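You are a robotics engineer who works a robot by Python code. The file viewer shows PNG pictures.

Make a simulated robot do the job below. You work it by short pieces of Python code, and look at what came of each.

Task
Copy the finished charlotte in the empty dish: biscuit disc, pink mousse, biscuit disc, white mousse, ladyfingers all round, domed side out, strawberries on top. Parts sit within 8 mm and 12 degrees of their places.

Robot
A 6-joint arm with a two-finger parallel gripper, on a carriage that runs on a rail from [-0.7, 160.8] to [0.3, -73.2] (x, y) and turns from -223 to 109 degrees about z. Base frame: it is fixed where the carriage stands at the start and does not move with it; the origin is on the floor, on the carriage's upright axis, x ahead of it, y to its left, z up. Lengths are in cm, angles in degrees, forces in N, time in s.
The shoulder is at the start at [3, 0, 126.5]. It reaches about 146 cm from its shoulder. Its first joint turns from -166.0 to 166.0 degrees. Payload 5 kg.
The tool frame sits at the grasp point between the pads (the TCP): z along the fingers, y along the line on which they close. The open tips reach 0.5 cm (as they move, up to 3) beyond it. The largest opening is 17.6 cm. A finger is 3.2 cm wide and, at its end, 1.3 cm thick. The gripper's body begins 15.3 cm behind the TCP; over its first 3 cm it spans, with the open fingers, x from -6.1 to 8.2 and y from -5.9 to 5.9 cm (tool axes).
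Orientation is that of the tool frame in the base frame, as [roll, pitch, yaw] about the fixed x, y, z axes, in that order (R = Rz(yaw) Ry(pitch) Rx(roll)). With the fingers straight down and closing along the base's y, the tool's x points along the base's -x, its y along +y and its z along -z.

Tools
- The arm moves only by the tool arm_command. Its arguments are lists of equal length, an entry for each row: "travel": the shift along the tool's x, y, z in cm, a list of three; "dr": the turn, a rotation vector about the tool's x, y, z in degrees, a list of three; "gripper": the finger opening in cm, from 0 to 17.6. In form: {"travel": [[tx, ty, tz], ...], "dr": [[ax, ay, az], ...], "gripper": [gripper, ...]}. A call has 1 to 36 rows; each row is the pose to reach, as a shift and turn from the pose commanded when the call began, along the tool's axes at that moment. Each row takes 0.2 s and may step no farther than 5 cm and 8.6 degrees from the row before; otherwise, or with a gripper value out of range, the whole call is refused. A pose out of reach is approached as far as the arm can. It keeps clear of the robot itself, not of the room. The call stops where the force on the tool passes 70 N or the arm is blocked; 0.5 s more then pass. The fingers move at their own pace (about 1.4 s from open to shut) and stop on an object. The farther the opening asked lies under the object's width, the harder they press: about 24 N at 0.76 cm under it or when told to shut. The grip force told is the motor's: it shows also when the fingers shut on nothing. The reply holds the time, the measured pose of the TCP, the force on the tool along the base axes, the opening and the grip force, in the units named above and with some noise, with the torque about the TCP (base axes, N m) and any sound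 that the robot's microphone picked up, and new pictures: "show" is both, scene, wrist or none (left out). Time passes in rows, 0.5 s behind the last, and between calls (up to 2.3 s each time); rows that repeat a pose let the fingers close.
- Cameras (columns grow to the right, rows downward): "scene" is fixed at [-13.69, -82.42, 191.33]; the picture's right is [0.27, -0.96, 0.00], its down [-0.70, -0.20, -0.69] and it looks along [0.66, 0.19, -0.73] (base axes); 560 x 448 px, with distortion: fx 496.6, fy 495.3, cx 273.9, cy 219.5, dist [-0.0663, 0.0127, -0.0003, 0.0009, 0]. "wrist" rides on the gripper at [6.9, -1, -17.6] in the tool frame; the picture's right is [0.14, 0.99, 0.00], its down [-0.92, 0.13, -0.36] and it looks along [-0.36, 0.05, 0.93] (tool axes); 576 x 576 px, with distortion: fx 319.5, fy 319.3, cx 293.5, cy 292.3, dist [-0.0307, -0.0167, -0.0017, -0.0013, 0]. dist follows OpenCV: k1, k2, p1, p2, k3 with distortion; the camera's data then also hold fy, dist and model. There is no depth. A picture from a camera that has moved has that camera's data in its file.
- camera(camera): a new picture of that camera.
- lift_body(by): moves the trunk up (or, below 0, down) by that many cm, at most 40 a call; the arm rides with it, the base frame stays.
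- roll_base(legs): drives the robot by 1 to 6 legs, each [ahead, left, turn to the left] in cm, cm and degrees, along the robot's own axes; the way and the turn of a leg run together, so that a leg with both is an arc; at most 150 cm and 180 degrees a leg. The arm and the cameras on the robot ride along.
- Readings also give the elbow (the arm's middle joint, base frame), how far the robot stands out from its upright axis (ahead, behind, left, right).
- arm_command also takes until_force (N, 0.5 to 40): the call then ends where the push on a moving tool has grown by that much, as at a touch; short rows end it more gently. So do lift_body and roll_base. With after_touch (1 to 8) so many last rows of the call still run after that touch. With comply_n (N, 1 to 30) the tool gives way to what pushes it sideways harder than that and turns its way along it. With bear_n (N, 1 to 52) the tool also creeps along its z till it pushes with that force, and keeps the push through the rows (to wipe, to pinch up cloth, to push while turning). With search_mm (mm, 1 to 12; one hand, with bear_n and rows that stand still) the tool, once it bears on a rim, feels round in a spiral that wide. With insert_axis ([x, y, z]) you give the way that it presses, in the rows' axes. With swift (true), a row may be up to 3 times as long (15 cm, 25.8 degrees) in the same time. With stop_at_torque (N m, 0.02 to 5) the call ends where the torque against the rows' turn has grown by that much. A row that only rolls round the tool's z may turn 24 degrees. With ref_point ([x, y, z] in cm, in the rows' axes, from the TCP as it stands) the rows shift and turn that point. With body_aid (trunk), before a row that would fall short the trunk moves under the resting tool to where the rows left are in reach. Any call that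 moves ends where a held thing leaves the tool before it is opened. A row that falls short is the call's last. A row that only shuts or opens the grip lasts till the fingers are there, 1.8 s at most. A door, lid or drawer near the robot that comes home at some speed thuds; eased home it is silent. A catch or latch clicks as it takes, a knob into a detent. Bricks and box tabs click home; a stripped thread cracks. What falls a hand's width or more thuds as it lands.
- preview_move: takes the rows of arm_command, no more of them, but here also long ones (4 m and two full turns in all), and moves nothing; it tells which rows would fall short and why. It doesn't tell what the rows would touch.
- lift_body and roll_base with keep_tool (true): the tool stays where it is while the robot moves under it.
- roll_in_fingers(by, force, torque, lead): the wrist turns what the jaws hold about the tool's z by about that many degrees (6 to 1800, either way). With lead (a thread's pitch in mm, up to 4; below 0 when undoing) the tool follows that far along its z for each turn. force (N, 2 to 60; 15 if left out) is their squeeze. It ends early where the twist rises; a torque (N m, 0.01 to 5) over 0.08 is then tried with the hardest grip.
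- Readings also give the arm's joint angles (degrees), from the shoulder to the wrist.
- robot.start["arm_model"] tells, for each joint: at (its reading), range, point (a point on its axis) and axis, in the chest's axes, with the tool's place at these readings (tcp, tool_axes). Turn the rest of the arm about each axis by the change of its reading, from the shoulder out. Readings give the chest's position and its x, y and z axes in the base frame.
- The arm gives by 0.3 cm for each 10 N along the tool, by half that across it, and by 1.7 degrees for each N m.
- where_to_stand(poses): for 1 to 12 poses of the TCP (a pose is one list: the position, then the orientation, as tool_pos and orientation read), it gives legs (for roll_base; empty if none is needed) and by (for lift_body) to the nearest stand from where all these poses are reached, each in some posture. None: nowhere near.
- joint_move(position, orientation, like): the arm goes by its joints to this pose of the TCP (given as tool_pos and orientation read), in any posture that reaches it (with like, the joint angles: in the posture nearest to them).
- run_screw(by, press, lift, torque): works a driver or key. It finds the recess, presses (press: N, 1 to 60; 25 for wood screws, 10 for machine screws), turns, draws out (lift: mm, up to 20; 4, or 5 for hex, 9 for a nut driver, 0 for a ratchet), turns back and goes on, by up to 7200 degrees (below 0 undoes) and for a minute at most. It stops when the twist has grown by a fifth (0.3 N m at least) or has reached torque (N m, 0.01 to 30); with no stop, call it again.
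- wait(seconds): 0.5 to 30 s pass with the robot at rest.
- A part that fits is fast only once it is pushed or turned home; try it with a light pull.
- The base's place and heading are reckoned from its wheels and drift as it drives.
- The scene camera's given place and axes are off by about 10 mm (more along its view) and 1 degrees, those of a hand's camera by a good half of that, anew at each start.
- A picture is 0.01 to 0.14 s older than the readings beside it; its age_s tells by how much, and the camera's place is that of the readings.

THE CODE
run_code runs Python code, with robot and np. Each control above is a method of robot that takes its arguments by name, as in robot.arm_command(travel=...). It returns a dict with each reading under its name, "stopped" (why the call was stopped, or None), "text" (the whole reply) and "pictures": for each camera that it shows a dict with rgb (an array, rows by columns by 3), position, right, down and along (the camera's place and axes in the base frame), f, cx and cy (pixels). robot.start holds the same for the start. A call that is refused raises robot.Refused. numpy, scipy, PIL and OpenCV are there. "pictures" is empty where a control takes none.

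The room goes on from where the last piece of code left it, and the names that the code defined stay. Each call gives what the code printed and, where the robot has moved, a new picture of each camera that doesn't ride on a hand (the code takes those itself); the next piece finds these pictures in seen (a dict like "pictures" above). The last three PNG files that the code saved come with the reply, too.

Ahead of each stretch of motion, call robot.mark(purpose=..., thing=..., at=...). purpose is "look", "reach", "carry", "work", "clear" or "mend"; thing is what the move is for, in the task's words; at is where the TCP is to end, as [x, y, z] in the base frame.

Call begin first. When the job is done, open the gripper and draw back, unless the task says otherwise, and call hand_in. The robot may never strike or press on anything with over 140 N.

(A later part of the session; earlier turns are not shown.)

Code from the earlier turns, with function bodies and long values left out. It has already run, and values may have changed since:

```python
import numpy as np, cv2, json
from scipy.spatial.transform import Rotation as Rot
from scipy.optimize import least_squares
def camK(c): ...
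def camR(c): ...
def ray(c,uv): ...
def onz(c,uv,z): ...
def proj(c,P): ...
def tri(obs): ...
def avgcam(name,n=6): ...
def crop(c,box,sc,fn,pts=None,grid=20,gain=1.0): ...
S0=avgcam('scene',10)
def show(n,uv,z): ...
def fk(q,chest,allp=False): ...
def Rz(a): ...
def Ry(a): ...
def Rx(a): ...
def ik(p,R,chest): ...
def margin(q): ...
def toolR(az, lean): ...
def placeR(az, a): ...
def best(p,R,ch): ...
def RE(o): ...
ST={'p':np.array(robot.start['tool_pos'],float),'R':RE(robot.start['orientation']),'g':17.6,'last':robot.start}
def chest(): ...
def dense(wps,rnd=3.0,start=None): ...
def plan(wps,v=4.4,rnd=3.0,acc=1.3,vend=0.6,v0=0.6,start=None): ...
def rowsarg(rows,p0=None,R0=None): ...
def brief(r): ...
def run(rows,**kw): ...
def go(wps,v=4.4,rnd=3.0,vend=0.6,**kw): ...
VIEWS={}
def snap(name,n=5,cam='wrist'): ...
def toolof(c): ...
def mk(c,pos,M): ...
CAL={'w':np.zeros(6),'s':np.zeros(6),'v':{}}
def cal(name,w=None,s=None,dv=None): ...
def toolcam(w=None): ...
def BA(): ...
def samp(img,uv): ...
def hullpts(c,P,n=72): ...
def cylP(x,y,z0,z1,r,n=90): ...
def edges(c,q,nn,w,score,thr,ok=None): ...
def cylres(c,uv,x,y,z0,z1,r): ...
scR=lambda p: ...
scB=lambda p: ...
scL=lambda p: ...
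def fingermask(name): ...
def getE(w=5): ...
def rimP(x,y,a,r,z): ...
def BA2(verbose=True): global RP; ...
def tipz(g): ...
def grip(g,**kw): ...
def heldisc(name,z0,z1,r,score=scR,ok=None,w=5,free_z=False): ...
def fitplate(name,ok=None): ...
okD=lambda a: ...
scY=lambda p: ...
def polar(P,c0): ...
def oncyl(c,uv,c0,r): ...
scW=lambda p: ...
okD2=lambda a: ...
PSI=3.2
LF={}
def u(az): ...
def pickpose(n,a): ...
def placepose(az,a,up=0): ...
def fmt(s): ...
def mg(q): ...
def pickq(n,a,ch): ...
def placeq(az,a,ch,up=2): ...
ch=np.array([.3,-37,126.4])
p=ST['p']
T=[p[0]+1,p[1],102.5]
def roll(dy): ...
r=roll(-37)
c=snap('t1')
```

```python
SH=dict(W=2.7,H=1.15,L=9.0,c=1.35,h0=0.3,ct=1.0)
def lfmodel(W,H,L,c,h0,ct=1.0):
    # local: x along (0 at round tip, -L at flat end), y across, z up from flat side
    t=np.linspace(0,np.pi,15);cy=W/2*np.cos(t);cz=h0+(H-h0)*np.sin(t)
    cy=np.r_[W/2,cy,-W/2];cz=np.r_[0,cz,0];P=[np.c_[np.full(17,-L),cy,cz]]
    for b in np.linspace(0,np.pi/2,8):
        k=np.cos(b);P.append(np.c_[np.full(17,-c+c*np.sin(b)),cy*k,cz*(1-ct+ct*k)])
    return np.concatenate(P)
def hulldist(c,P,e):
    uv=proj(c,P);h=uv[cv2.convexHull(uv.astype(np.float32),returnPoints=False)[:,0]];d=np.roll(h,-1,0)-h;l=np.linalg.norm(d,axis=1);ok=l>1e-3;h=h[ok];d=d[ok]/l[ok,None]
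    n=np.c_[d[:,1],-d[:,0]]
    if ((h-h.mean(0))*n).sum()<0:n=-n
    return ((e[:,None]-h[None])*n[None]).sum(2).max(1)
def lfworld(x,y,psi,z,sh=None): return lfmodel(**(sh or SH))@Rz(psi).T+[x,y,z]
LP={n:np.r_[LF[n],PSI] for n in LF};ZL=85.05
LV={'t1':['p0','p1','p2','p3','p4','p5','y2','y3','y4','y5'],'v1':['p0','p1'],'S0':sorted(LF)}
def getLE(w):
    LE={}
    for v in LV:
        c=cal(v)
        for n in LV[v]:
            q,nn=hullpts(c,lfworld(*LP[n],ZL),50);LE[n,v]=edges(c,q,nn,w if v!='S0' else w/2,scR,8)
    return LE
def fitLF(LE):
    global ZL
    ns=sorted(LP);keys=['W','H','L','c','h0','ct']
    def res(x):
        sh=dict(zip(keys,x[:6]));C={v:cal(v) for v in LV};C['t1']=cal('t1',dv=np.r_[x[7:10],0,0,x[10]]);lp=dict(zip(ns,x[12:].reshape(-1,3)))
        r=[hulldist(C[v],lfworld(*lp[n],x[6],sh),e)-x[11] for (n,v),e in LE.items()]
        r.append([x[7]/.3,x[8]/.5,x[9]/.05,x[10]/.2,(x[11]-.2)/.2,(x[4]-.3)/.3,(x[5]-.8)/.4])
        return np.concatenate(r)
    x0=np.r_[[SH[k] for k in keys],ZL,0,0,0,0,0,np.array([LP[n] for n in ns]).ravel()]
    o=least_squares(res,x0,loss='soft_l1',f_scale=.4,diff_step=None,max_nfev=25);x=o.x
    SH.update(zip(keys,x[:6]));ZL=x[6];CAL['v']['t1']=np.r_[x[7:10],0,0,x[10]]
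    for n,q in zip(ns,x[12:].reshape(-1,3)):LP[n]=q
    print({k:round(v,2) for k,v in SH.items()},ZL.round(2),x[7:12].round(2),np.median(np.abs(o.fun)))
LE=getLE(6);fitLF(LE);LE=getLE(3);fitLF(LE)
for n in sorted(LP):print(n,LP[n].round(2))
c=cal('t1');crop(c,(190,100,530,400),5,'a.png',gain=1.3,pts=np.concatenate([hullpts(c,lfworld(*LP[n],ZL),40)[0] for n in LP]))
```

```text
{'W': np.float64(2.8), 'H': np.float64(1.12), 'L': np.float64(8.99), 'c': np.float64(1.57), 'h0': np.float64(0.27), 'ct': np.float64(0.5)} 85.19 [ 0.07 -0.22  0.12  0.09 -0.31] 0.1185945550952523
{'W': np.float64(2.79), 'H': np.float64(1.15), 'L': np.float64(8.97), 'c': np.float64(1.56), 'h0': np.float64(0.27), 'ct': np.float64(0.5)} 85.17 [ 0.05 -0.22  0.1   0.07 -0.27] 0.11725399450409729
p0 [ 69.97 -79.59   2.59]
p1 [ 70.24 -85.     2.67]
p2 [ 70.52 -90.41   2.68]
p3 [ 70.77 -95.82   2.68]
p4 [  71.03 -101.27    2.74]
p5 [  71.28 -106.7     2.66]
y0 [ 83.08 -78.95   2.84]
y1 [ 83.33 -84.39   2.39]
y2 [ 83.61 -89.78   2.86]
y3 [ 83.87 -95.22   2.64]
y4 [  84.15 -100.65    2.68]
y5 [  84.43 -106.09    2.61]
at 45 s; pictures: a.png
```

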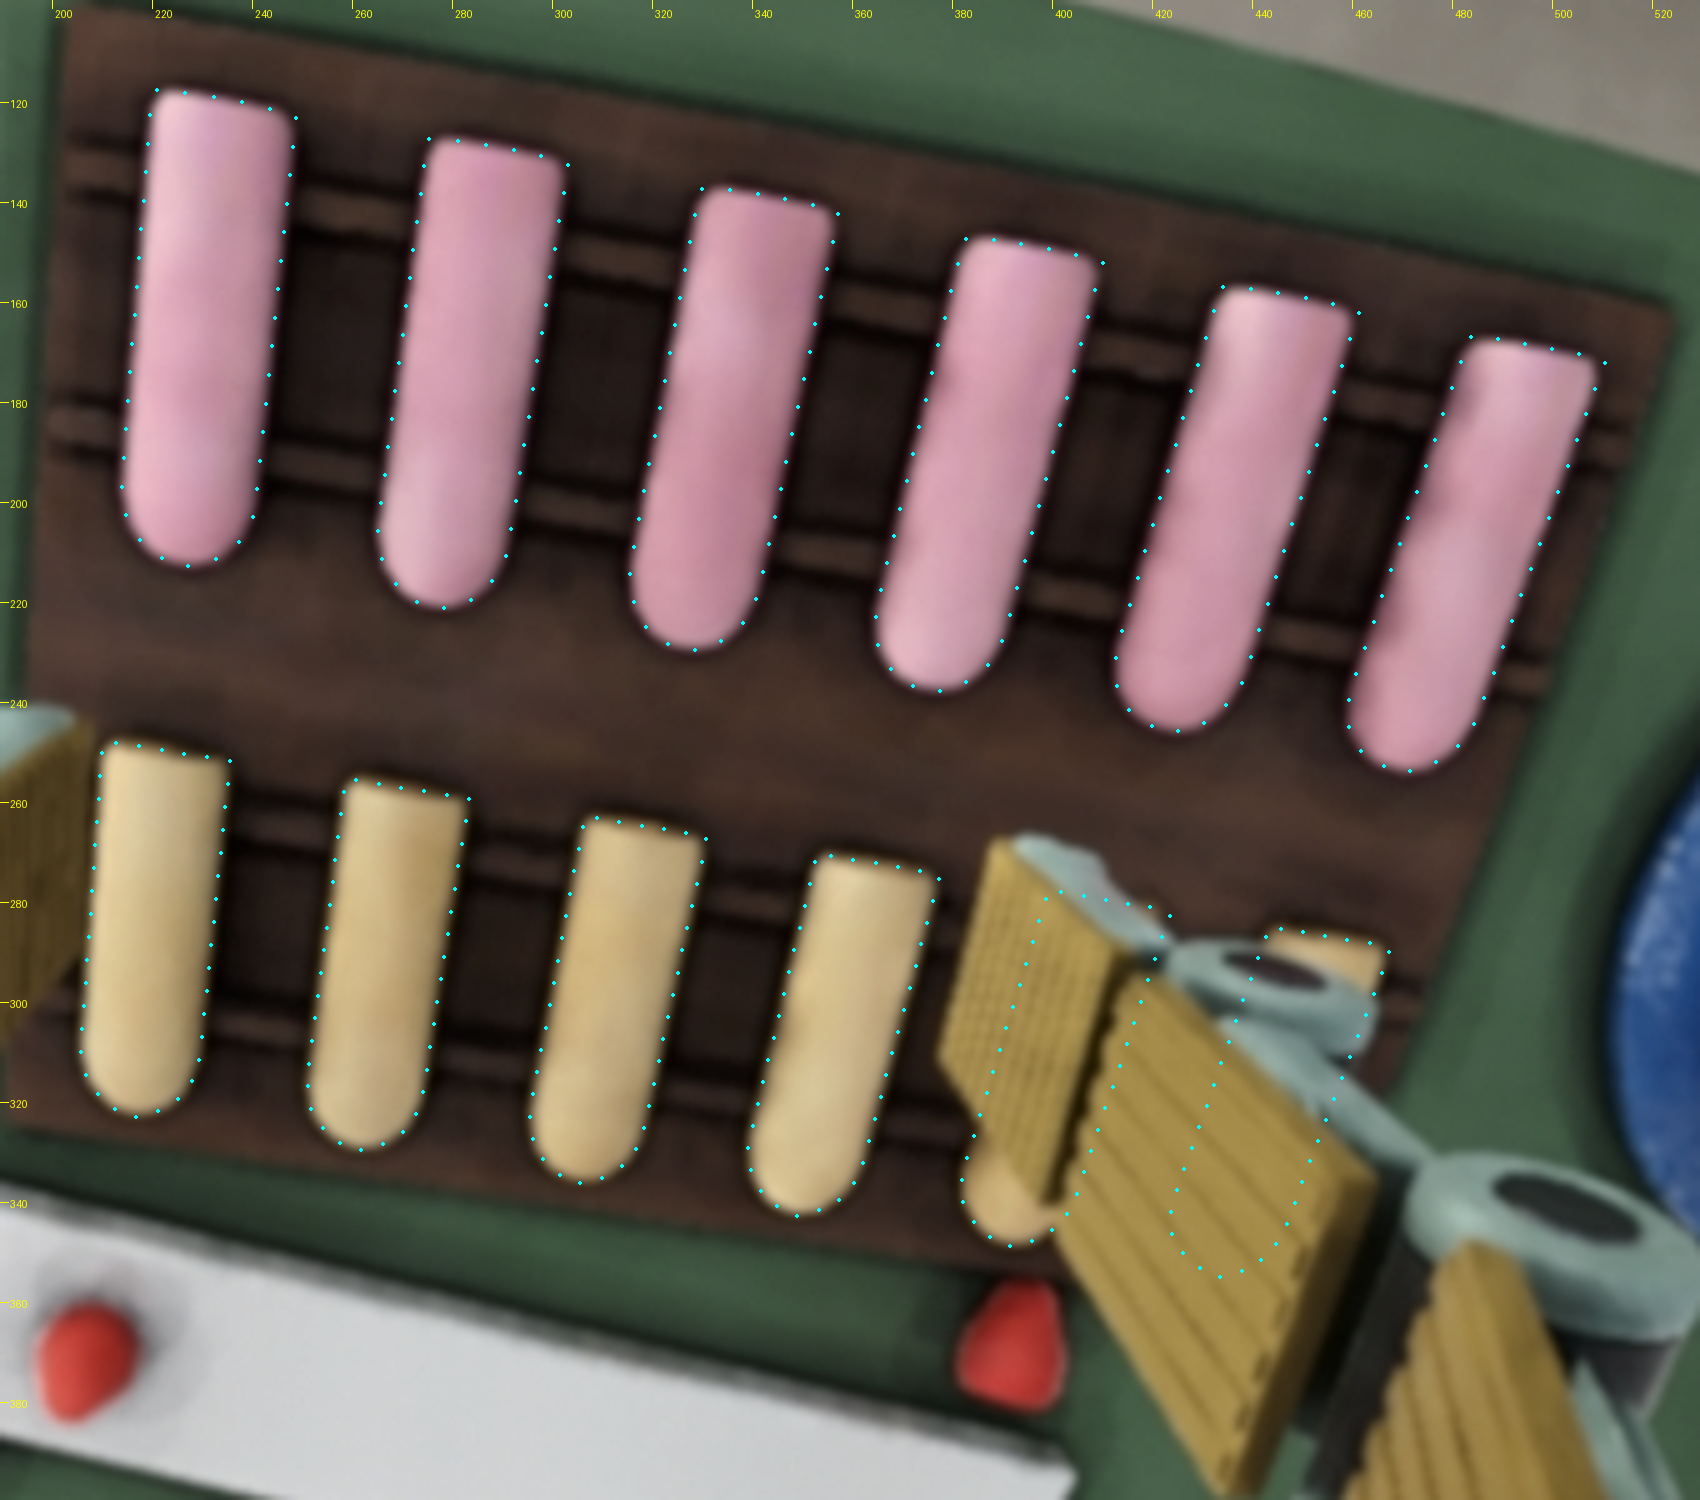

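```python
c=cal('t1')
def inlf(n,P): return (np.atleast_2d(P)-np.r_[LP[n][:2],ZL])@Rz(LP[n][2])
print(inlf('p3',onz(c,[(303,198.5),(303,205.3),(353,207),(353,213.5)],ZL)).round(2),inlf('y3',onz(c,[(285,309.5),(285,314),(328,315.5),(328,320)],ZL)).round(2))
OFF=np.array([0.05,-0.22,0.0]);PSI=2.68
TZ=2.9
def pickpose(n,a,s0=1.75,h=0.55,back=0):
    # the pads' tip edge crosses the flat side's plane s0 from the round end; the lowest corner is h under it
    R=toolR(PSI,a);corner=np.r_[LP[n][:2],ZL-h]-(s0-h/np.tan(np.radians(a)))*u(PSI);return corner+1.6*R[:,0]-(TZ+back)*R[:,2],R
def qnow(): q=np.array(ST['last']['joint angles'],float);return q[[0,1,3,4,5,6]]
def track(rows,q=None,ch=None):
    q=qnow() if q is None else q;ch=chest() if ch is None else ch;Q=[]
    for p,R,g in rows:
        s=ik(p,R,ch)
        if not s: Q.append(np.full(6,np.nan));continue
        s=[q+((x-q+180)%360-180) for x in s];q=min(s,key=lambda x:np.abs(x-q).sum());Q.append(q)
    return np.array(Q)
p,R=pickpose('p3',45,back=2.0);p=p-OFF
rows=plan([(p+[0.8,0,4.5],R,4.0),(p,R,4.0)],vend=.3);Q=track(rows);print(len(rows),Q[[0,-1]].round(),min(margin(q) for q in Q))
print(robot.preview_move(**rowsarg(rows))['text'])
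robot.mark(purpose='reach',thing='pink ladyfinger',at=(pickpose('p3',45)[0]-OFF).tolist())
r=run(rows)
c=snap('k1');c=cal('k1',dv=np.r_[OFF,0,0,0])
crop(c,(170,120,430,380),5,'a.png',gain=1.3,grid=10,pts=np.concatenate([hullpts(c,lfworld(*LP[n],ZL),40)[0] for n in('p2','p3','p4')]))
```

```text
[[-2.73 -2.99  0.  ]
 [-2.04 -2.87  0.  ]
 [-2.75  2.43  0.  ]
 [-2.09  2.58  0.  ]] [[-2.83 -2.91  0.  ]
 [-2.24 -2.82  0.  ]
 [-2.91  2.34  0.  ]
 [-2.32  2.46  0.  ]]
10 [[ 41.  52.  78.  -2.  51. -44.]
 [ 32.  82.  36. -24. 100. -31.]] 13.138895822856327
every row is in reach
t 46.9 pos [71.79, -95.55, 88.94] ori [179.7, -45.2, -177.4] F [-0.2, 0.8, -0.2] M [0.03, 0.07, 0.0] grip 3.99 0.1 q [31.9, 82.6, 0.0, 35.2, -23.9, 101.1, -30.7] chest [0.09, -37.24, 126.47]  
  >> joints allow a turn about the tool's z of: [200.0, -140.0]
   err [-0.07 -0.   -0.28] [ 0.2   0.21 -0.29]
at 47 s; pictures: scene, a.png
```

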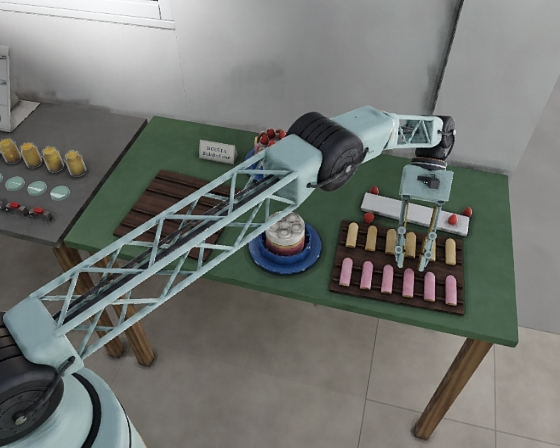

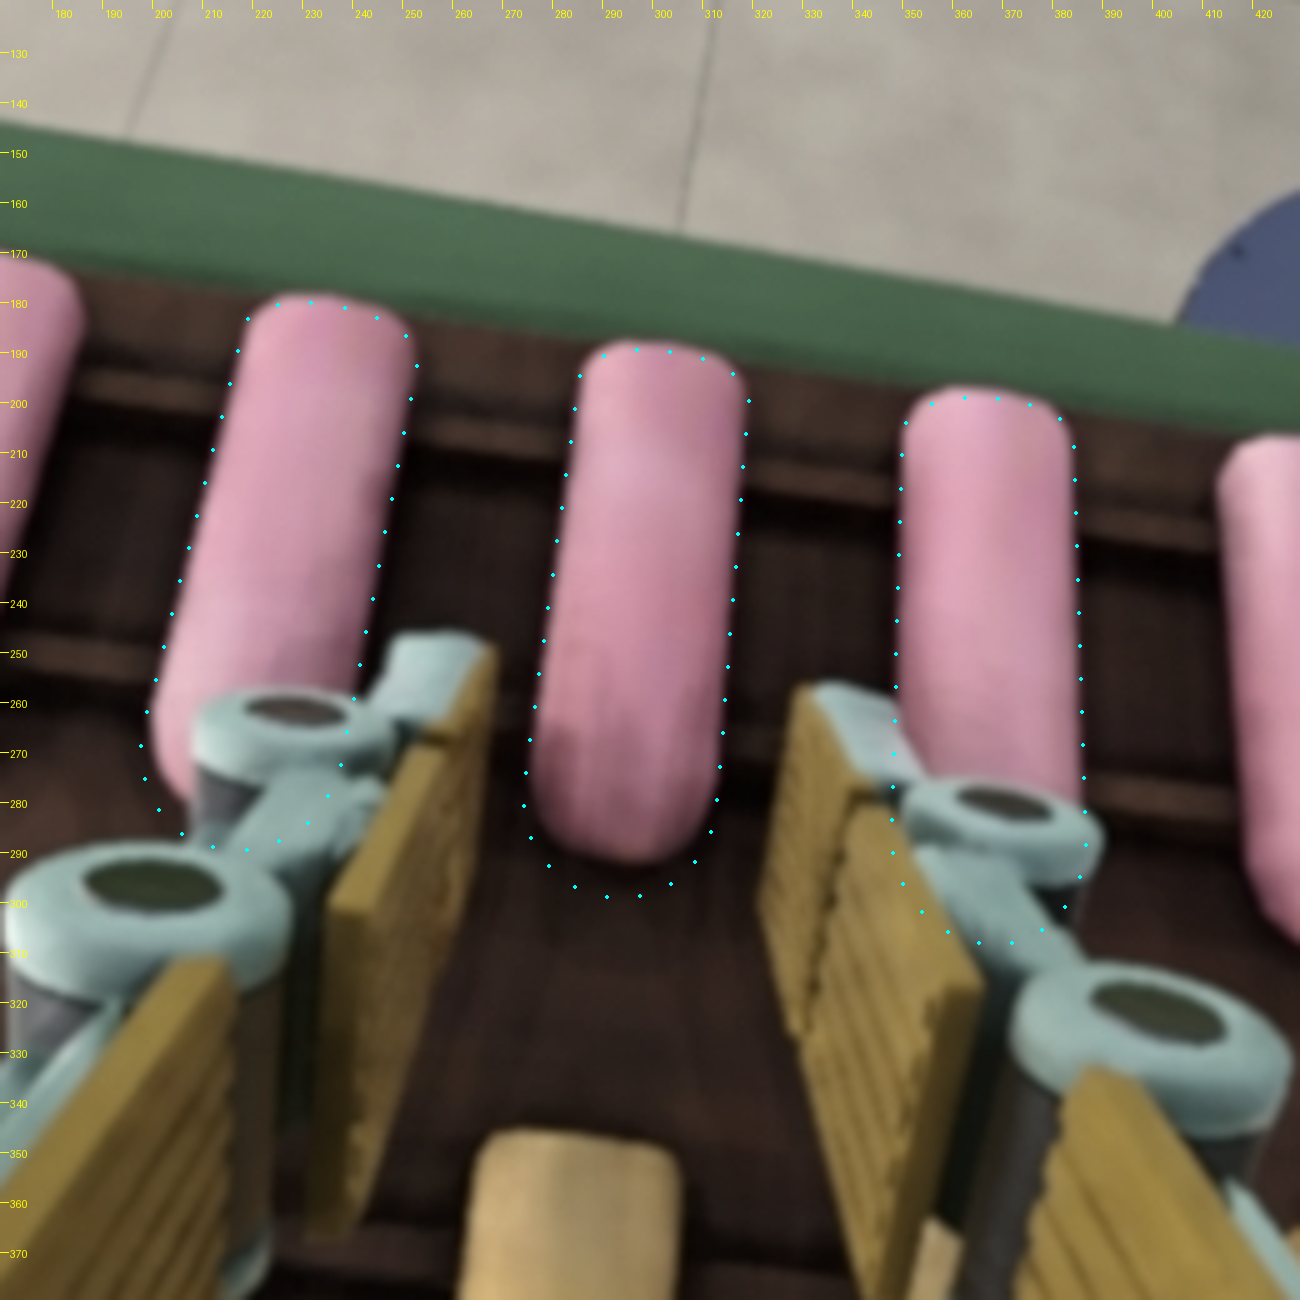

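```python
tc=toolcam()
for z in(2.5,2.7,2.9,3.1): print(z,proj(tc,[(1.55,-2,z),(-1.55,-2,z),(1.55,2,z),(-1.55,2,z)]).round(1).tolist())
def lfmodel(W,H,L,c,h0,ct=1.0,zc=0.,wb=1.0,pw=1.0):
    t=np.linspace(0,np.pi,15);cy=W/2*np.sign(np.cos(t))*np.abs(np.cos(t))**pw;cz=h0+(H-h0)*np.abs(np.sin(t))**pw
    cy=np.r_[W/2*wb,cy,-W/2*wb];cz=np.r_[0,cz,0];P=[np.c_[np.full(17,-L),cy,cz]]
    for b in np.linspace(0,np.pi/2,8):
        k=np.cos(b);P.append(np.c_[np.full(17,-c+c*np.sin(b)),cy*k,zc+(cz-zc)*(1-ct+ct*k)])
    return np.concatenate(P)
SH.update(zc=.4,wb=.95,pw=1.,ct=.9)
CAL['v']['k1']=np.r_[OFF,0,0,0]
LV['k1']=['p1','p2','p3','p4','y3']
def getLE(w):
    LE={}
    for v in LV:
        c=cal(v)
        for n in LV[v]:
            ok=None
            if v=='k1' and n!='p3': ok=(lambda a:a[1]<243) if n[0]=='p' else (lambda a:a[1]<375)
            q,nn=hullpts(c,lfworld(*LP[n],ZL),50 if v!='k1' else 90);LE[n,v]=edges(c,q,nn,w if v!='S0' else w/2,scR,6,ok)
    return LE
def fitLF(LE):
    global ZL
    ns=sorted(LP);keys=['W','H','L','c','h0','ct','zc','wb','pw']
    def res(x):
        sh=dict(zip(keys,x[:9]));C={v:cal(v) for v in LV};C['t1']=cal('t1',dv=np.r_[x[10:13],0,0,x[13]]);C['k1']=cal('k1',dv=np.r_[x[10:13]+x[15:18],0,0,x[13]]);lp=dict(zip(ns,x[18:].reshape(-1,3)))
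        r=[hulldist(C[v],lfworld(*lp[n],x[9],sh),e)-x[14] for (n,v),e in LE.items()]
        r.append([x[10]/.3,x[11]/.5,x[12]/.05,x[13]/.2,(x[14]-.0)/.2,(x[4]-.3)/.3,(x[5]-.9)/.3,(x[6]-.3)/.4,(x[7]-.95)/.1,(x[8]-1)/.2]);r.append(x[15:18]/.1)
        return np.concatenate(r)
    x0=np.r_[[SH[k] for k in keys],ZL,0.05,-.22,0,0,0,0,0,0,np.array([LP[n] for n in ns]).ravel()]
    o=least_squares(res,x0,loss='soft_l1',f_scale=.4,max_nfev=25);x=o.x
    SH.update(zip(keys,x[:9]));ZL=x[9];CAL['v']['t1']=np.r_[x[10:13],0,0,x[13]];CAL['v']['k1']=np.r_[x[10:13]+x[15:18],0,0,x[13]]
    for n,q in zip(ns,x[18:].reshape(-1,3)):LP[n]=q
    print({k:round(float(v),2) for k,v in SH.items()},ZL.round(2),x[10:18].round(2),np.median(np.abs(o.fun)))
LE=getLE(6);fitLF(LE);LE=getLE(3);fitLF(LE)
print(LP['p3'],toolof(VIEWS['k1'])[0])
c=cal('k1')
crop(c,(190,160,400,400),6,'a.png',gain=1.8,grid=10,pts=np.concatenate([hullpts(c,lfworld(*LP[n],ZL),60)[0] for n in('p2','p3','p4','y3')]))
crop(S0,(375,255,445,310),20,'b.png',gain=1.2,grid=10)
crop(c,(0,0,576,576),2,'c.png',gain=1.8,grid=50)
```

```text
2.5 [[268.4, 250.8], [263.5, 295.3], [329.9, 259.1], [322.0, 302.8]]
2.7 [[268.6, 250.1], [263.8, 294.2], [329.6, 258.3], [321.8, 301.7]]
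2.9 [[268.9, 249.4], [264.1, 293.2], [329.3, 257.5], [321.5, 300.6]]
3.1 [[269.1, 248.7], [264.4, 292.1], [329.0, 256.7], [321.3, 299.5]]
{'W': 2.75, 'H': 1.06, 'L': 8.96, 'c': 1.6, 'h0': 0.37, 'ct': 1.04, 'zc': 0.53, 'wb': 1.01, 'pw': 1.08} 85.19 [ 0.07 -0.21  0.14  0.1  -0.24  0.37  0.02  0.01] 0.1324096854909498
{'W': 2.74, 'H': 1.07, 'L': 8.94, 'c': 1.56, 'h0': 0.4, 'ct': 1.06, 'zc': 0.61, 'wb': 1.01, 'pw': 1.12} 85.18 [ 0.05 -0.21  0.13  0.08 -0.21  0.37  0.01  0.02] 0.12972950449752085
[ 70.73413349 -95.81646213   2.79418665] [ 71.75565875 -95.49659283  88.88928799]
at 47 s; pictures: a.png, b.png, c.png
```

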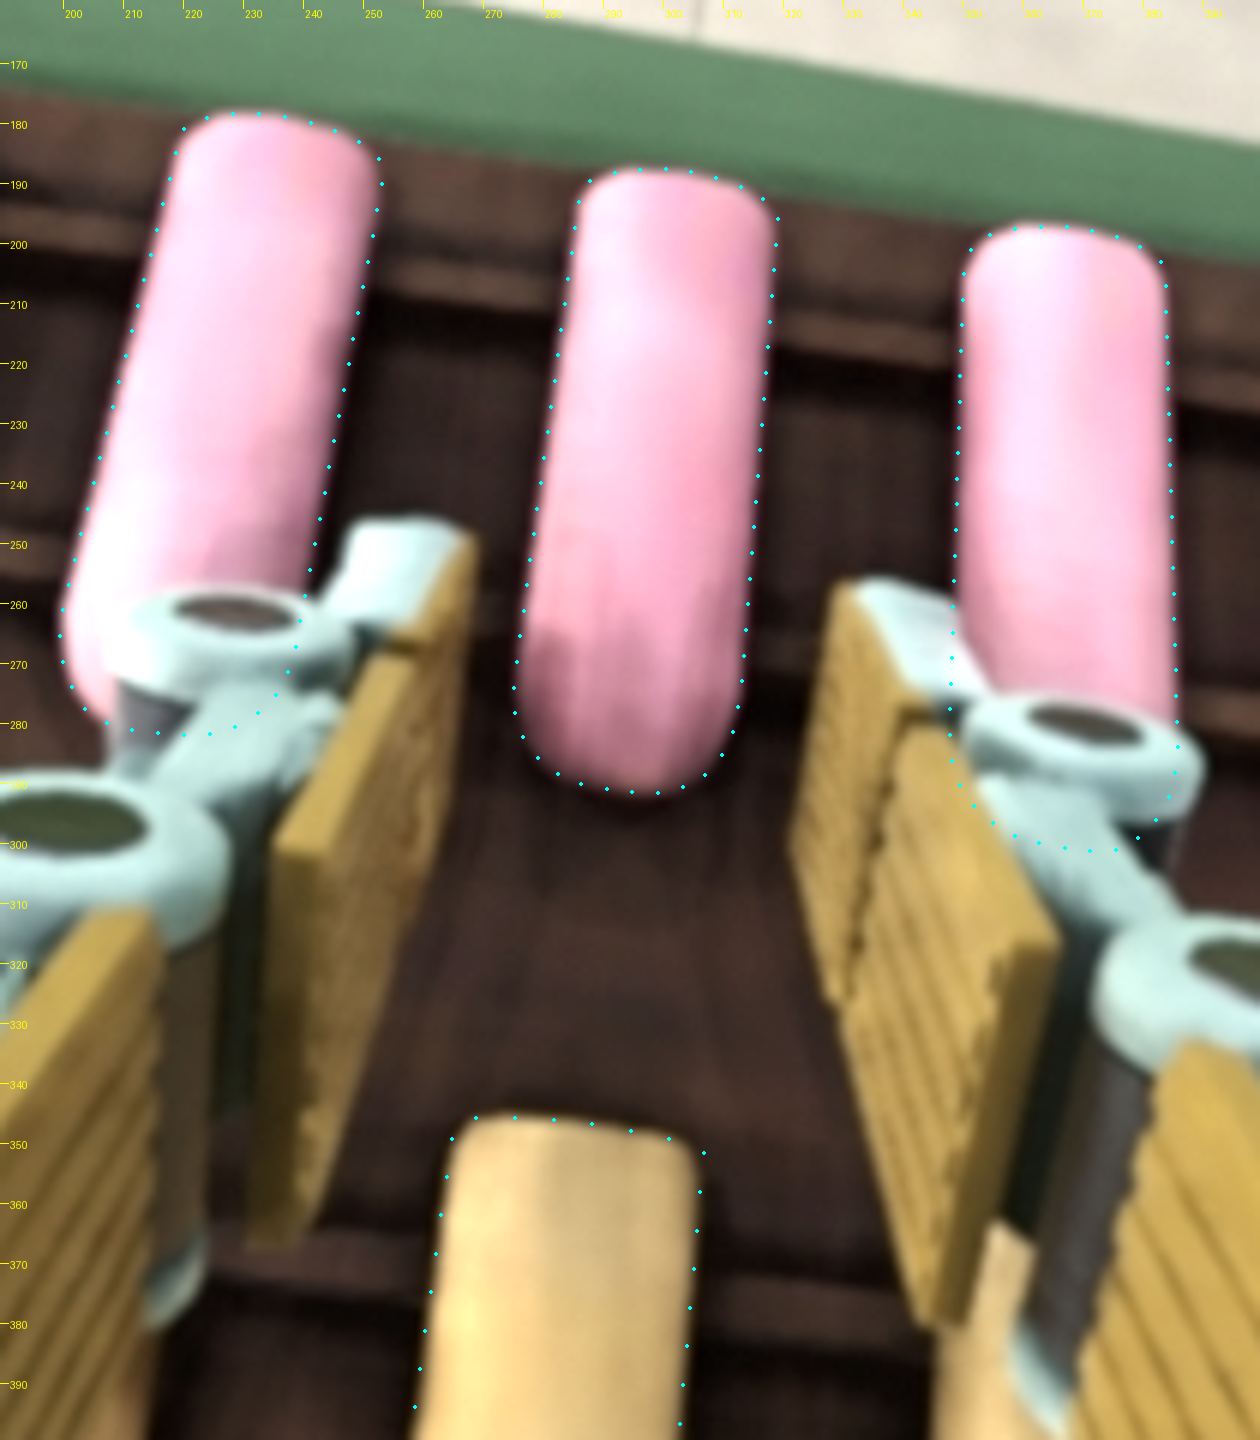

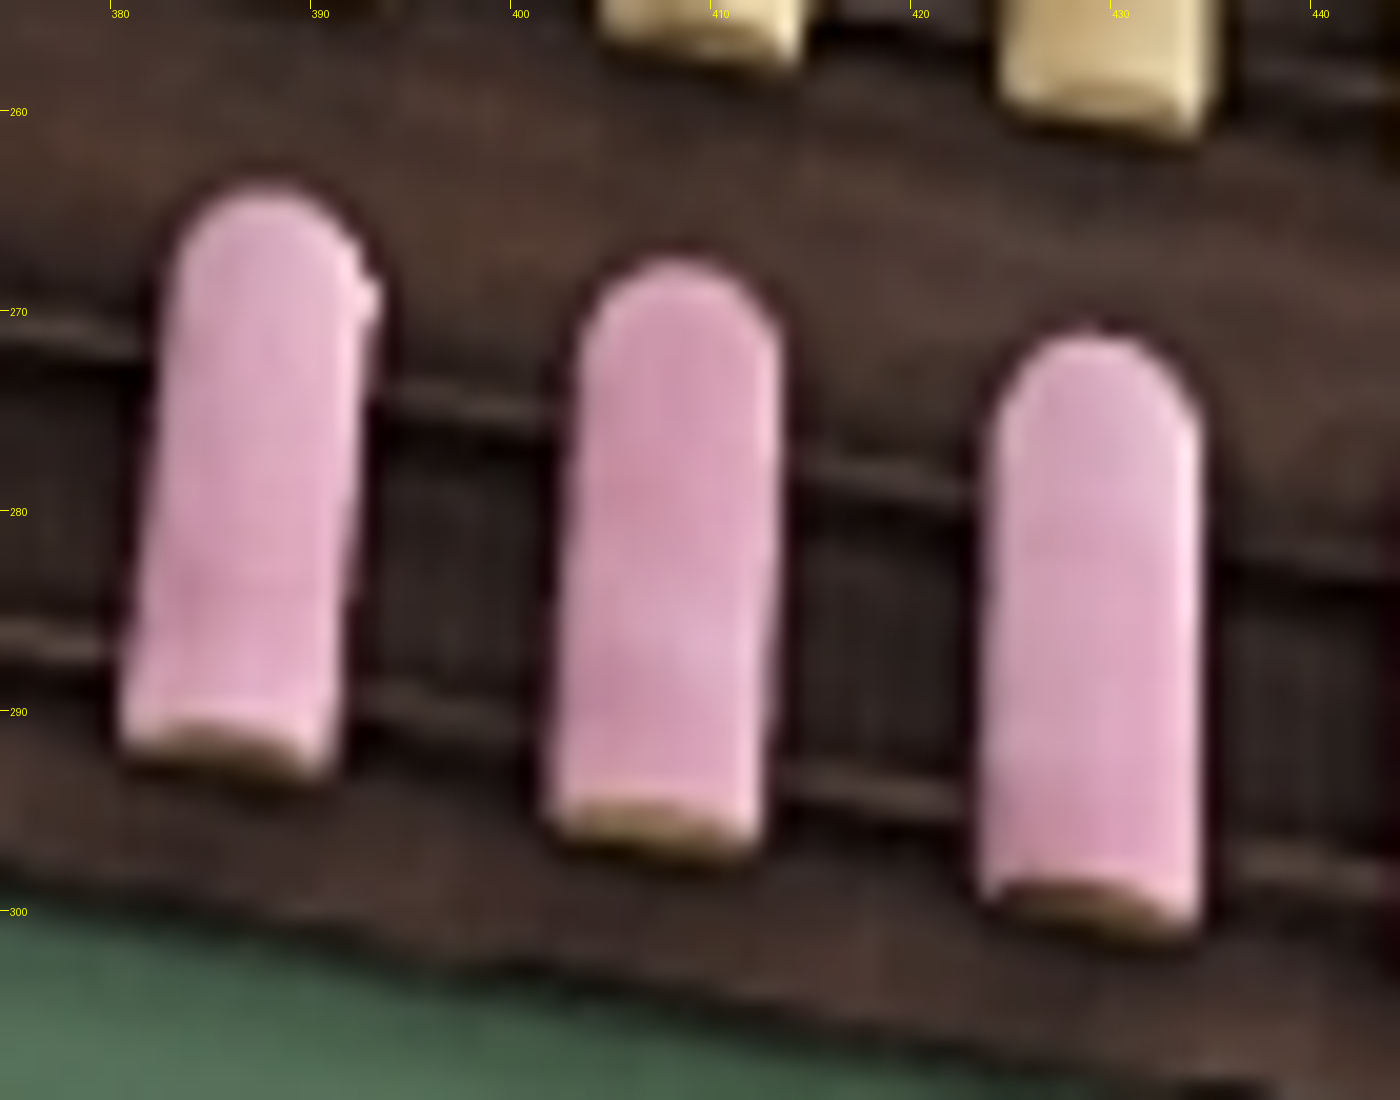

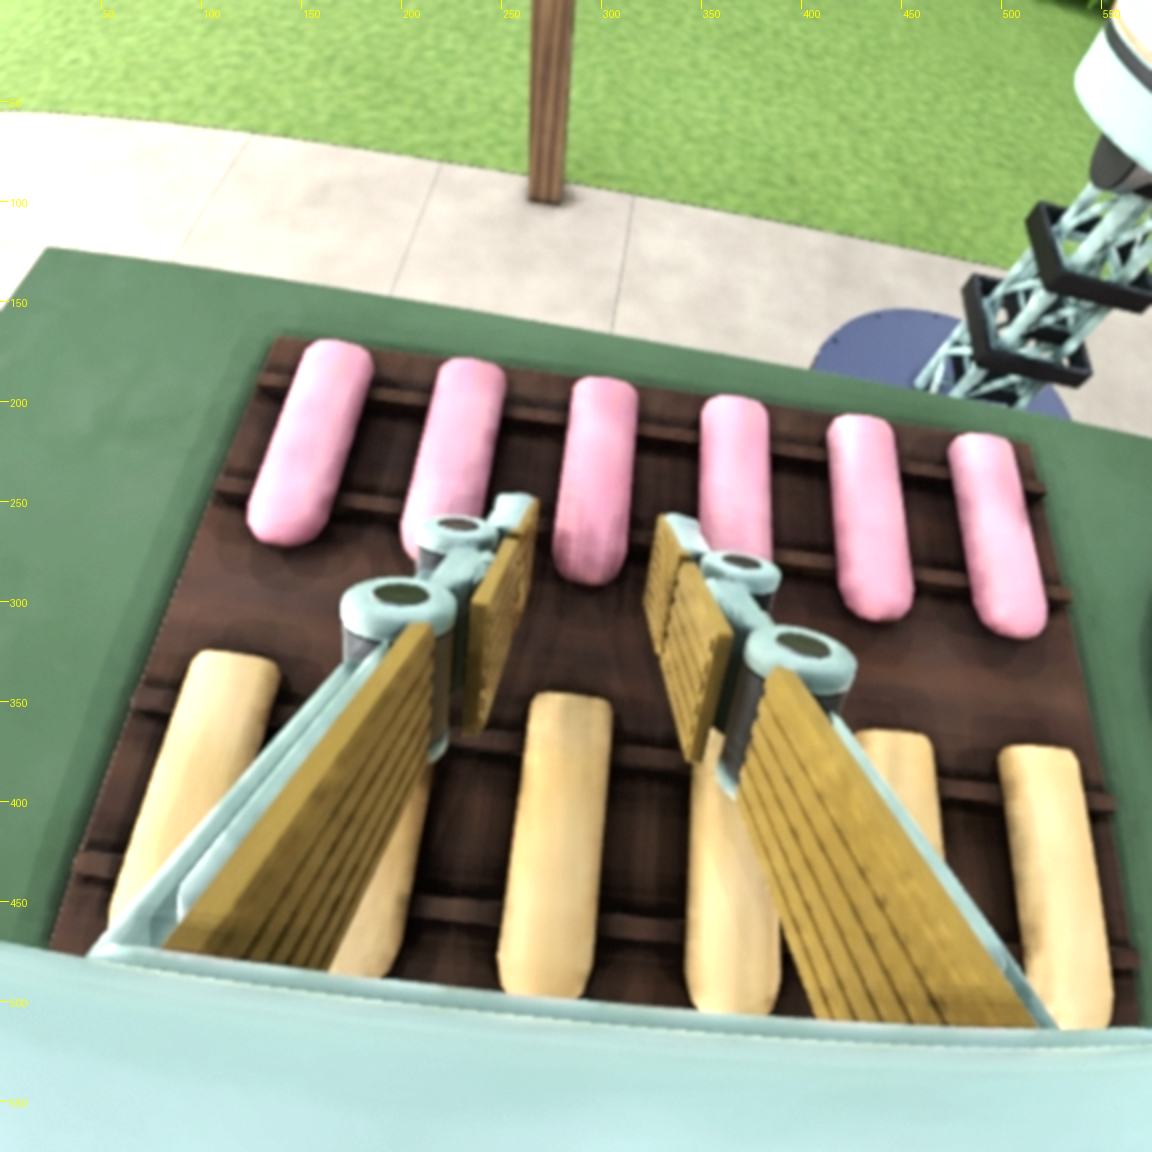

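```python
TZ=2.95
def lfmodel(W,H,L,c,h0,ct=1.0,zc=0.,wb=1.0,pw=1.0,ke=1.0,hb=0.):
    t=np.linspace(0,np.pi,15);cy=W/2*np.sign(np.cos(t))*np.abs(np.cos(t))**pw;cz=h0+(H-h0)*np.abs(np.sin(t))**pw
    cy=np.r_[W/2*wb,cy,-W/2*wb];cz=np.r_[0,cz,0];P=[np.c_[np.full(17,-L),cy*ke,zc+(cz-zc)*ke],np.c_[np.full(17,-L+.4),cy,cz]]
    for b in np.linspace(0,np.pi/2,8):
        k=np.cos(b);P.append(np.c_[np.full(17,-c+c*np.sin(b)),cy*k,zc+(cz-zc)*k])
    return np.concatenate(P)
SH.pop('ct',None);SH['ke']=.9
def ispink(p): return (p[0]>p[1]*1.15)&(p[2]>p[1]*.98)&(p[0]>75)
def isyel(p): return (p[0]>105)&(p[2]>p[0]*.5)&(p[2]<p[1]*.88)&(p[0]>p[1]*1.04)
def edges2(c,q,nn,w,score,thr,fin,fout,d=2.5):
    out=[]
    for a,b in zip(q,nn):
        e=edges(c,a[None],b[None],w,score,thr)
        if len(e):
            i,o=samp(c['rgb'],np.array([e[0]-d*b,e[0]+d*b]))
            if fin(i) and fout(o,i): out.append(e[0])
    return np.array(out).reshape(-1,2)
def lfedges(c,n,w,m=60):
    q,nn=hullpts(c,lfworld(*LP[n],ZL),m)
    return edges2(c,q,nn,w,scR,5,ispink if n[0]=='p' else isyel,lambda o,i:o[0]<.55*i[0] and o[2]>o[0]*.5 and o[1]<o[0]*1.6)
LV['k1']=sorted(LP);LV['t1']=sorted(LP)
def getLE(w):
    LE={}
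    for v in LV:
        c=cal(v)
        for n in LV[v]:
            if v=='S0': q,nn=hullpts(c,lfworld(*LP[n],ZL),40);e=edges(c,q,nn,w/2,scR,6)
            else: e=lfedges(c,n,w)
            if len(e)>3: LE[n,v]=e
    return LE
def fitLF(LE):
    global ZL
    ns=sorted(LP);keys=['W','H','L','c','h0','ke','zc','wb','pw']
    def res(x):
        sh=dict(zip(keys,x[:9]));C={v:cal(v) for v in LV};C['t1']=cal('t1',dv=np.r_[x[10:13],0,0,x[13]]);C['k1']=cal('k1',dv=np.r_[x[10:13],0,0,x[13]]+x[15:21]);lp=dict(zip(ns,x[21:].reshape(-1,3)))
        r=[hulldist(C[v],lfworld(*lp[n],x[9],sh),e)-x[14] for (n,v),e in LE.items()]
        r.append([x[10]/.3,x[11]/.5,x[12]/.05,x[13]/.2,(x[14]-.0)/.2,(x[4]-.3)/.3,(x[5]-.9)/.3,(x[6]-.3)/.4,(x[7]-.95)/.1,(x[8]-1)/.2]);r.append(x[15:21]/.3)
        return np.concatenate(r)
    x0=np.r_[[SH[k] for k in keys],ZL,0.05,-.22,0,0,0,np.zeros(6),np.array([LP[n] for n in ns]).ravel()]
    o=least_squares(res,x0,loss='soft_l1',f_scale=.4,max_nfev=25);x=o.x
    SH.update(zip(keys,x[:9]));ZL=x[9];CAL['v']['t1']=np.r_[x[10:13],0,0,x[13]];CAL['v']['k1']=np.r_[x[10:13],0,0,x[13]]+x[15:21]
    for n,q in zip(ns,x[21:].reshape(-1,3)):LP[n]=q
    print({k:round(float(v),2) for k,v in SH.items()},ZL.round(2),x[10:21].round(2),np.median(np.abs(o.fun)))
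LE=getLE(5);fitLF(LE);LE=getLE(3);fitLF(LE)
print(LP['p3'],toolof(VIEWS['k1'])[0])
c=cal('k1')
crop(c,(40,160,576,520),3.3,'a.png',gain=1.3,grid=20,pts=np.concatenate([e for k,e in LE.items() if k[1]=='k1']))
print(inlf('p1',onz(c,[(400,276.3),(400,282.5),(465,287),(465,293)],ZL)).round(2))
```

```text
{'W': 2.75, 'H': 1.0, 'L': 9.01, 'c': 1.56, 'h0': 0.33, 'zc': 0.49, 'wb': 1.0, 'pw': 0.93, 'ke': 0.86} 85.19 [ 0.04 -0.21  0.12  0.06 -0.22  0.42  0.   -0.03  0.07  0.1  -0.04] 0.10918045488015146
{'W': 2.74, 'H': 1.01, 'L': 9.0, 'c': 1.56, 'h0': 0.34, 'zc': 0.49, 'wb': 1.0, 'pw': 0.92, 'ke': 0.85} 85.17 [ 0.03 -0.21  0.1   0.05 -0.18  0.42 -0.   -0.02  0.08  0.08 -0.05] 0.10838590543473939
[ 70.74725856 -95.81954971   2.74144913] [ 71.75565875 -95.49659283  88.88928799]
[[-2.59 -2.77  0.  ]
 [-2.05 -2.79  0.  ]
 [-2.4   2.44  0.  ]
 [-1.88  2.37  0.  ]]
at 47 s; pictures: a.png
```

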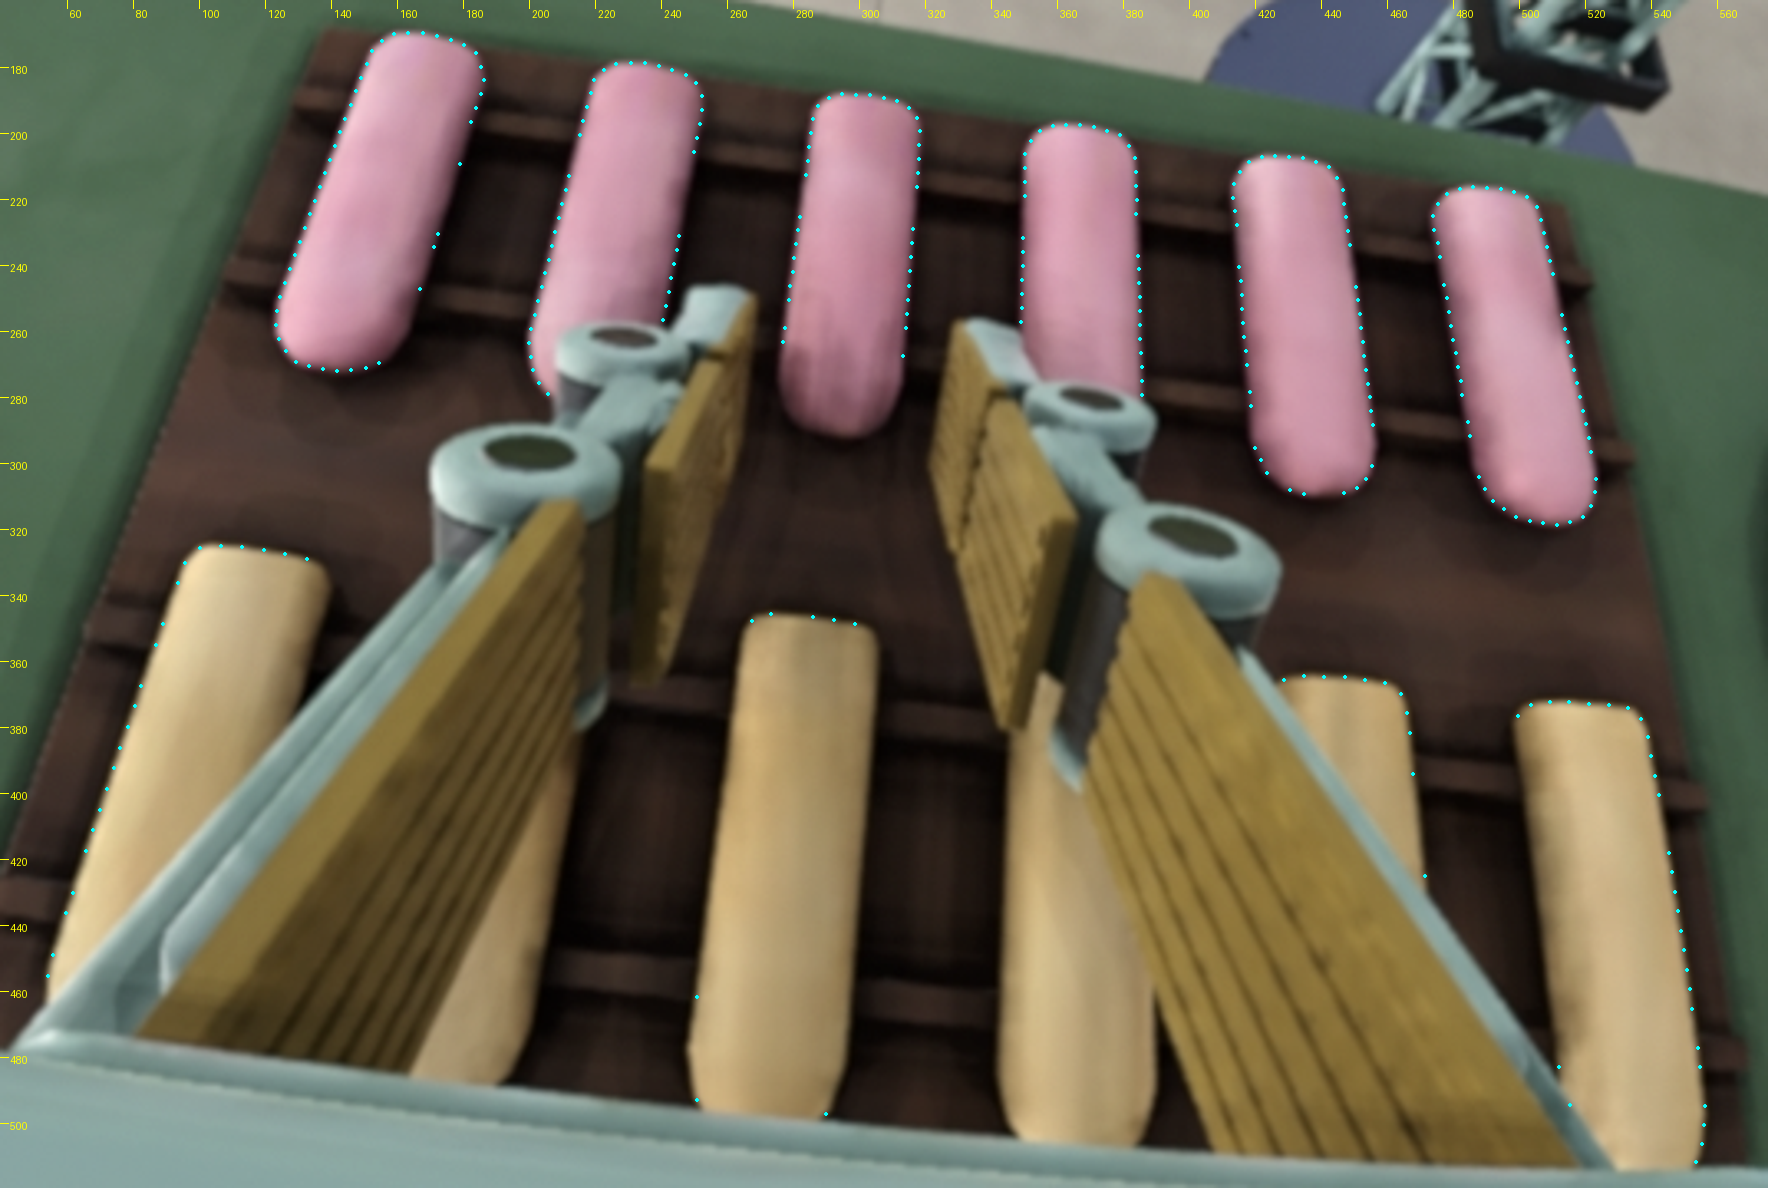

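```python
PSI=2.72
for n in LP: LP[n][2]=PSI
GONE=set()
def truepose(name):
    p,R=toolof(VIEWS[name]);dv=CAL['v'][name];return p+dv[:3],Rot.from_rotvec(dv[3:],degrees=True).as_matrix()@R
def loctray(name,dv0,skip=()):
    dv=np.array(dv0,float)
    for w in(6,3):
        c=cal(name,dv=dv);EE={n:lfedges(c,n,w) for n in LP if n not in GONE and n not in skip};EE={n:e for n,e in EE.items() if len(e)>3};MM={n:lfworld(*LP[n],ZL) for n in EE}
        f=lambda x:np.concatenate([hulldist(cal(name,dv=x),MM[n],e)+.18 for n,e in EE.items()]+[(x[:3]-dv0[:3])/.25,x[3:]/.12])
        o=least_squares(f,dv,loss='soft_l1',f_scale=.4);dv=o.x
    CAL['v'][name]=dv;print('loc',dv.round(2),'n',len(o.fun),'res',np.median(np.abs(o.fun)).round(2));return truepose(name)
def corrected(pT,RT,pa,Ra):
    return ST['p']+(pT-pa),RT@Ra.T@ST['R']
pa,Ra=truepose('k1');pT,RT=pickpose('p3',45);p,R=corrected(pT,RT,pa,Ra);print(p,pT)
r=go([(p,R,3.8)],v=1,vend=.3)
c=snap('k2');pa,Ra=loctray('k2',CAL['v']['k1']);print((pa-pT).round(2),Rot.from_matrix(Ra@RT.T).as_rotvec(degrees=True).round(2))
crop(c,(200,170,400,340),6,'a.png',gain=1.8,grid=10)
```

```text
[ 70.14787595 -95.67656006  88.08986634] [ 70.50212919 -95.83119548  87.83770672]
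t 48.2 pos [70.23, -95.68, 88.06] ori [-179.9, -44.6, -177.0] F [1.0, 0.3, -0.3] M [0.02, 0.09, 0.02] grip 3.8 0.0 q [32.4, 80.2, 0.0, 42.1, -24.2, 96.0, -29.5] chest [0.11, -37.24, 126.47]  
  >> joints allow a turn about the tool's z of: [200.0, -140.0]
   err [ 0.08 -0.   -0.03] [ 0.19 -0.06  0.  ]
loc [ 0.41 -0.21  0.12 -0.01  0.18  0.05] n 321 res 0.15
[-0.01  0.06  0.17] [-0.02 -0.07  0.27]
at 48 s; pictures: scene, a.png
```

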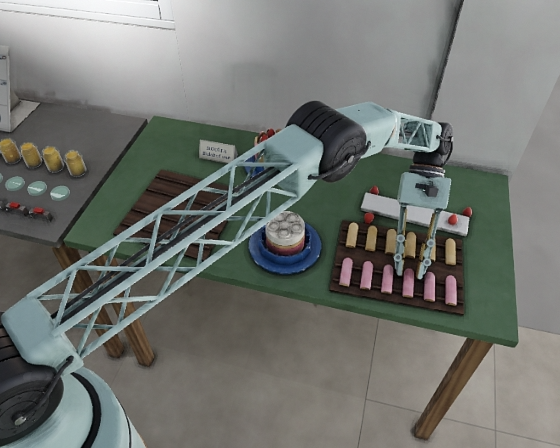

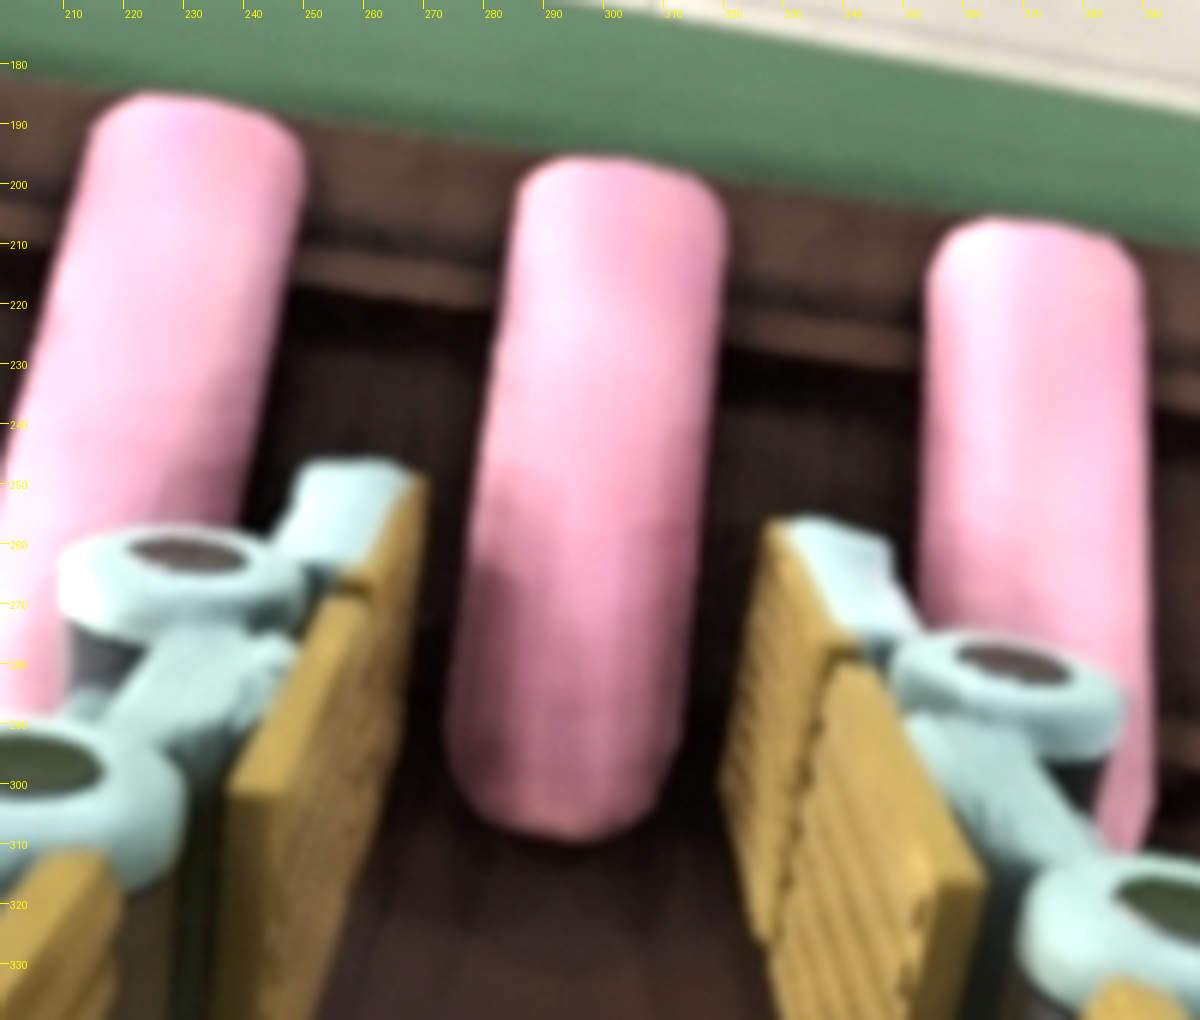

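```python
r=run([(ST['p']+[0,-.03,-.14],ST['R'],3.3),(ST['p']+[0,-.03,-.14],ST['R'],2.3)])
c=snap('k3');pa,Ra=loctray('k3',CAL['v']['k2'],skip=['p3']);print((pa-pT).round(2),Rot.from_matrix(Ra@RT.T).as_rotvec(degrees=True).round(2))
# pose of the held ladyfinger in the tool frame
def heldfit(name,col,t0,Rl0,prior=(.15,.05,.15,1.5,1.5,.7),show=None):
    c=mk(VIEWS[name],*(lambda t:(t['position'],camR(t)))(toolcam()));M=lfmodel(**SH);g=np.array([-1.6,0,.3])
    def pose(x):
        Rl=Rl0@Rot.from_rotvec(x[3:],degrees=True).as_matrix();return t0+Rl0@g+Rl0@x[:3]-Rl@g,Rl
    x=np.zeros(6)
    for w in(6,3):
        t,Rl=pose(x);q,nn=hullpts(c,M@Rl.T+t,110)
        ok=~((q[:,1]>246)&(np.abs(nn[:,0])>.55));q,nn=q[ok],nn[ok]
        e=edges2(c,q,nn,w,(lambda p:p[...,0]) ,4,ispink if col=='p' else isyel,lambda o,i:o[0]<.7*i[0])
        f=lambda x:np.r_[hulldist(c,M@pose(x)[1].T+pose(x)[0],e)+.18,x/np.array(prior)*.5]
        o=least_squares(f,x,loss='soft_l1',f_scale=.4);x=o.x
    print('held',x.round(2),len(e),np.median(np.abs(o.fun)).round(2));t,Rl=pose(x)
    if show: crop(c,(220,160,380,330),6,show,gain=1.5,grid=10,pts=np.r_[hullpts(c,M@Rl.T+t,50)[0]])
    return t,Rl
t0=Ra.T@(np.r_[LP['p3'][:2],ZL]-pa);t0[1]=0;Rl0=toolR(0,45).T;print(t0,Rot.from_matrix(Rl0.T@Ra.T@Rz(PSI)).as_rotvec(degrees=True))
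HT,HR=heldfit('k3','p',t0,Rl0,show='a.png');print(HT)
```

```text
t 49.1 pos [70.08, -95.67, 87.9] ori [180.0, -44.6, -177.0] F [-0.3, 0.6, 3.8] M [0.04, 0.05, 0.04] grip 2.62 6.7 q [32.4, 80.5, 0.0, 41.6, -24.2, 96.2, -29.6] chest [0.07, -37.23, 126.47]  
  >> joints allow a turn about the tool's z of: [200.0, -140.0]
   err [-0.07  0.04 -0.05] [ 0.26 -0.05 -0.07]
loc [ 0.43 -0.23  0.08  0.07  0.16 -0.07] n 297 res 0.13
[ 0.03 -0.06  0.11] [-0.03 -0.11  0.26]
[-2.11395877  0.          1.81208889] [ 0.0368255   0.1111605  -0.25990249]
held [-0.04  0.03 -0.07 -0.32  0.47 -0.59] 53 0.12
[-2.14457655  0.01197337  1.90368098]
at 49 s; pictures: scene, a.png
```

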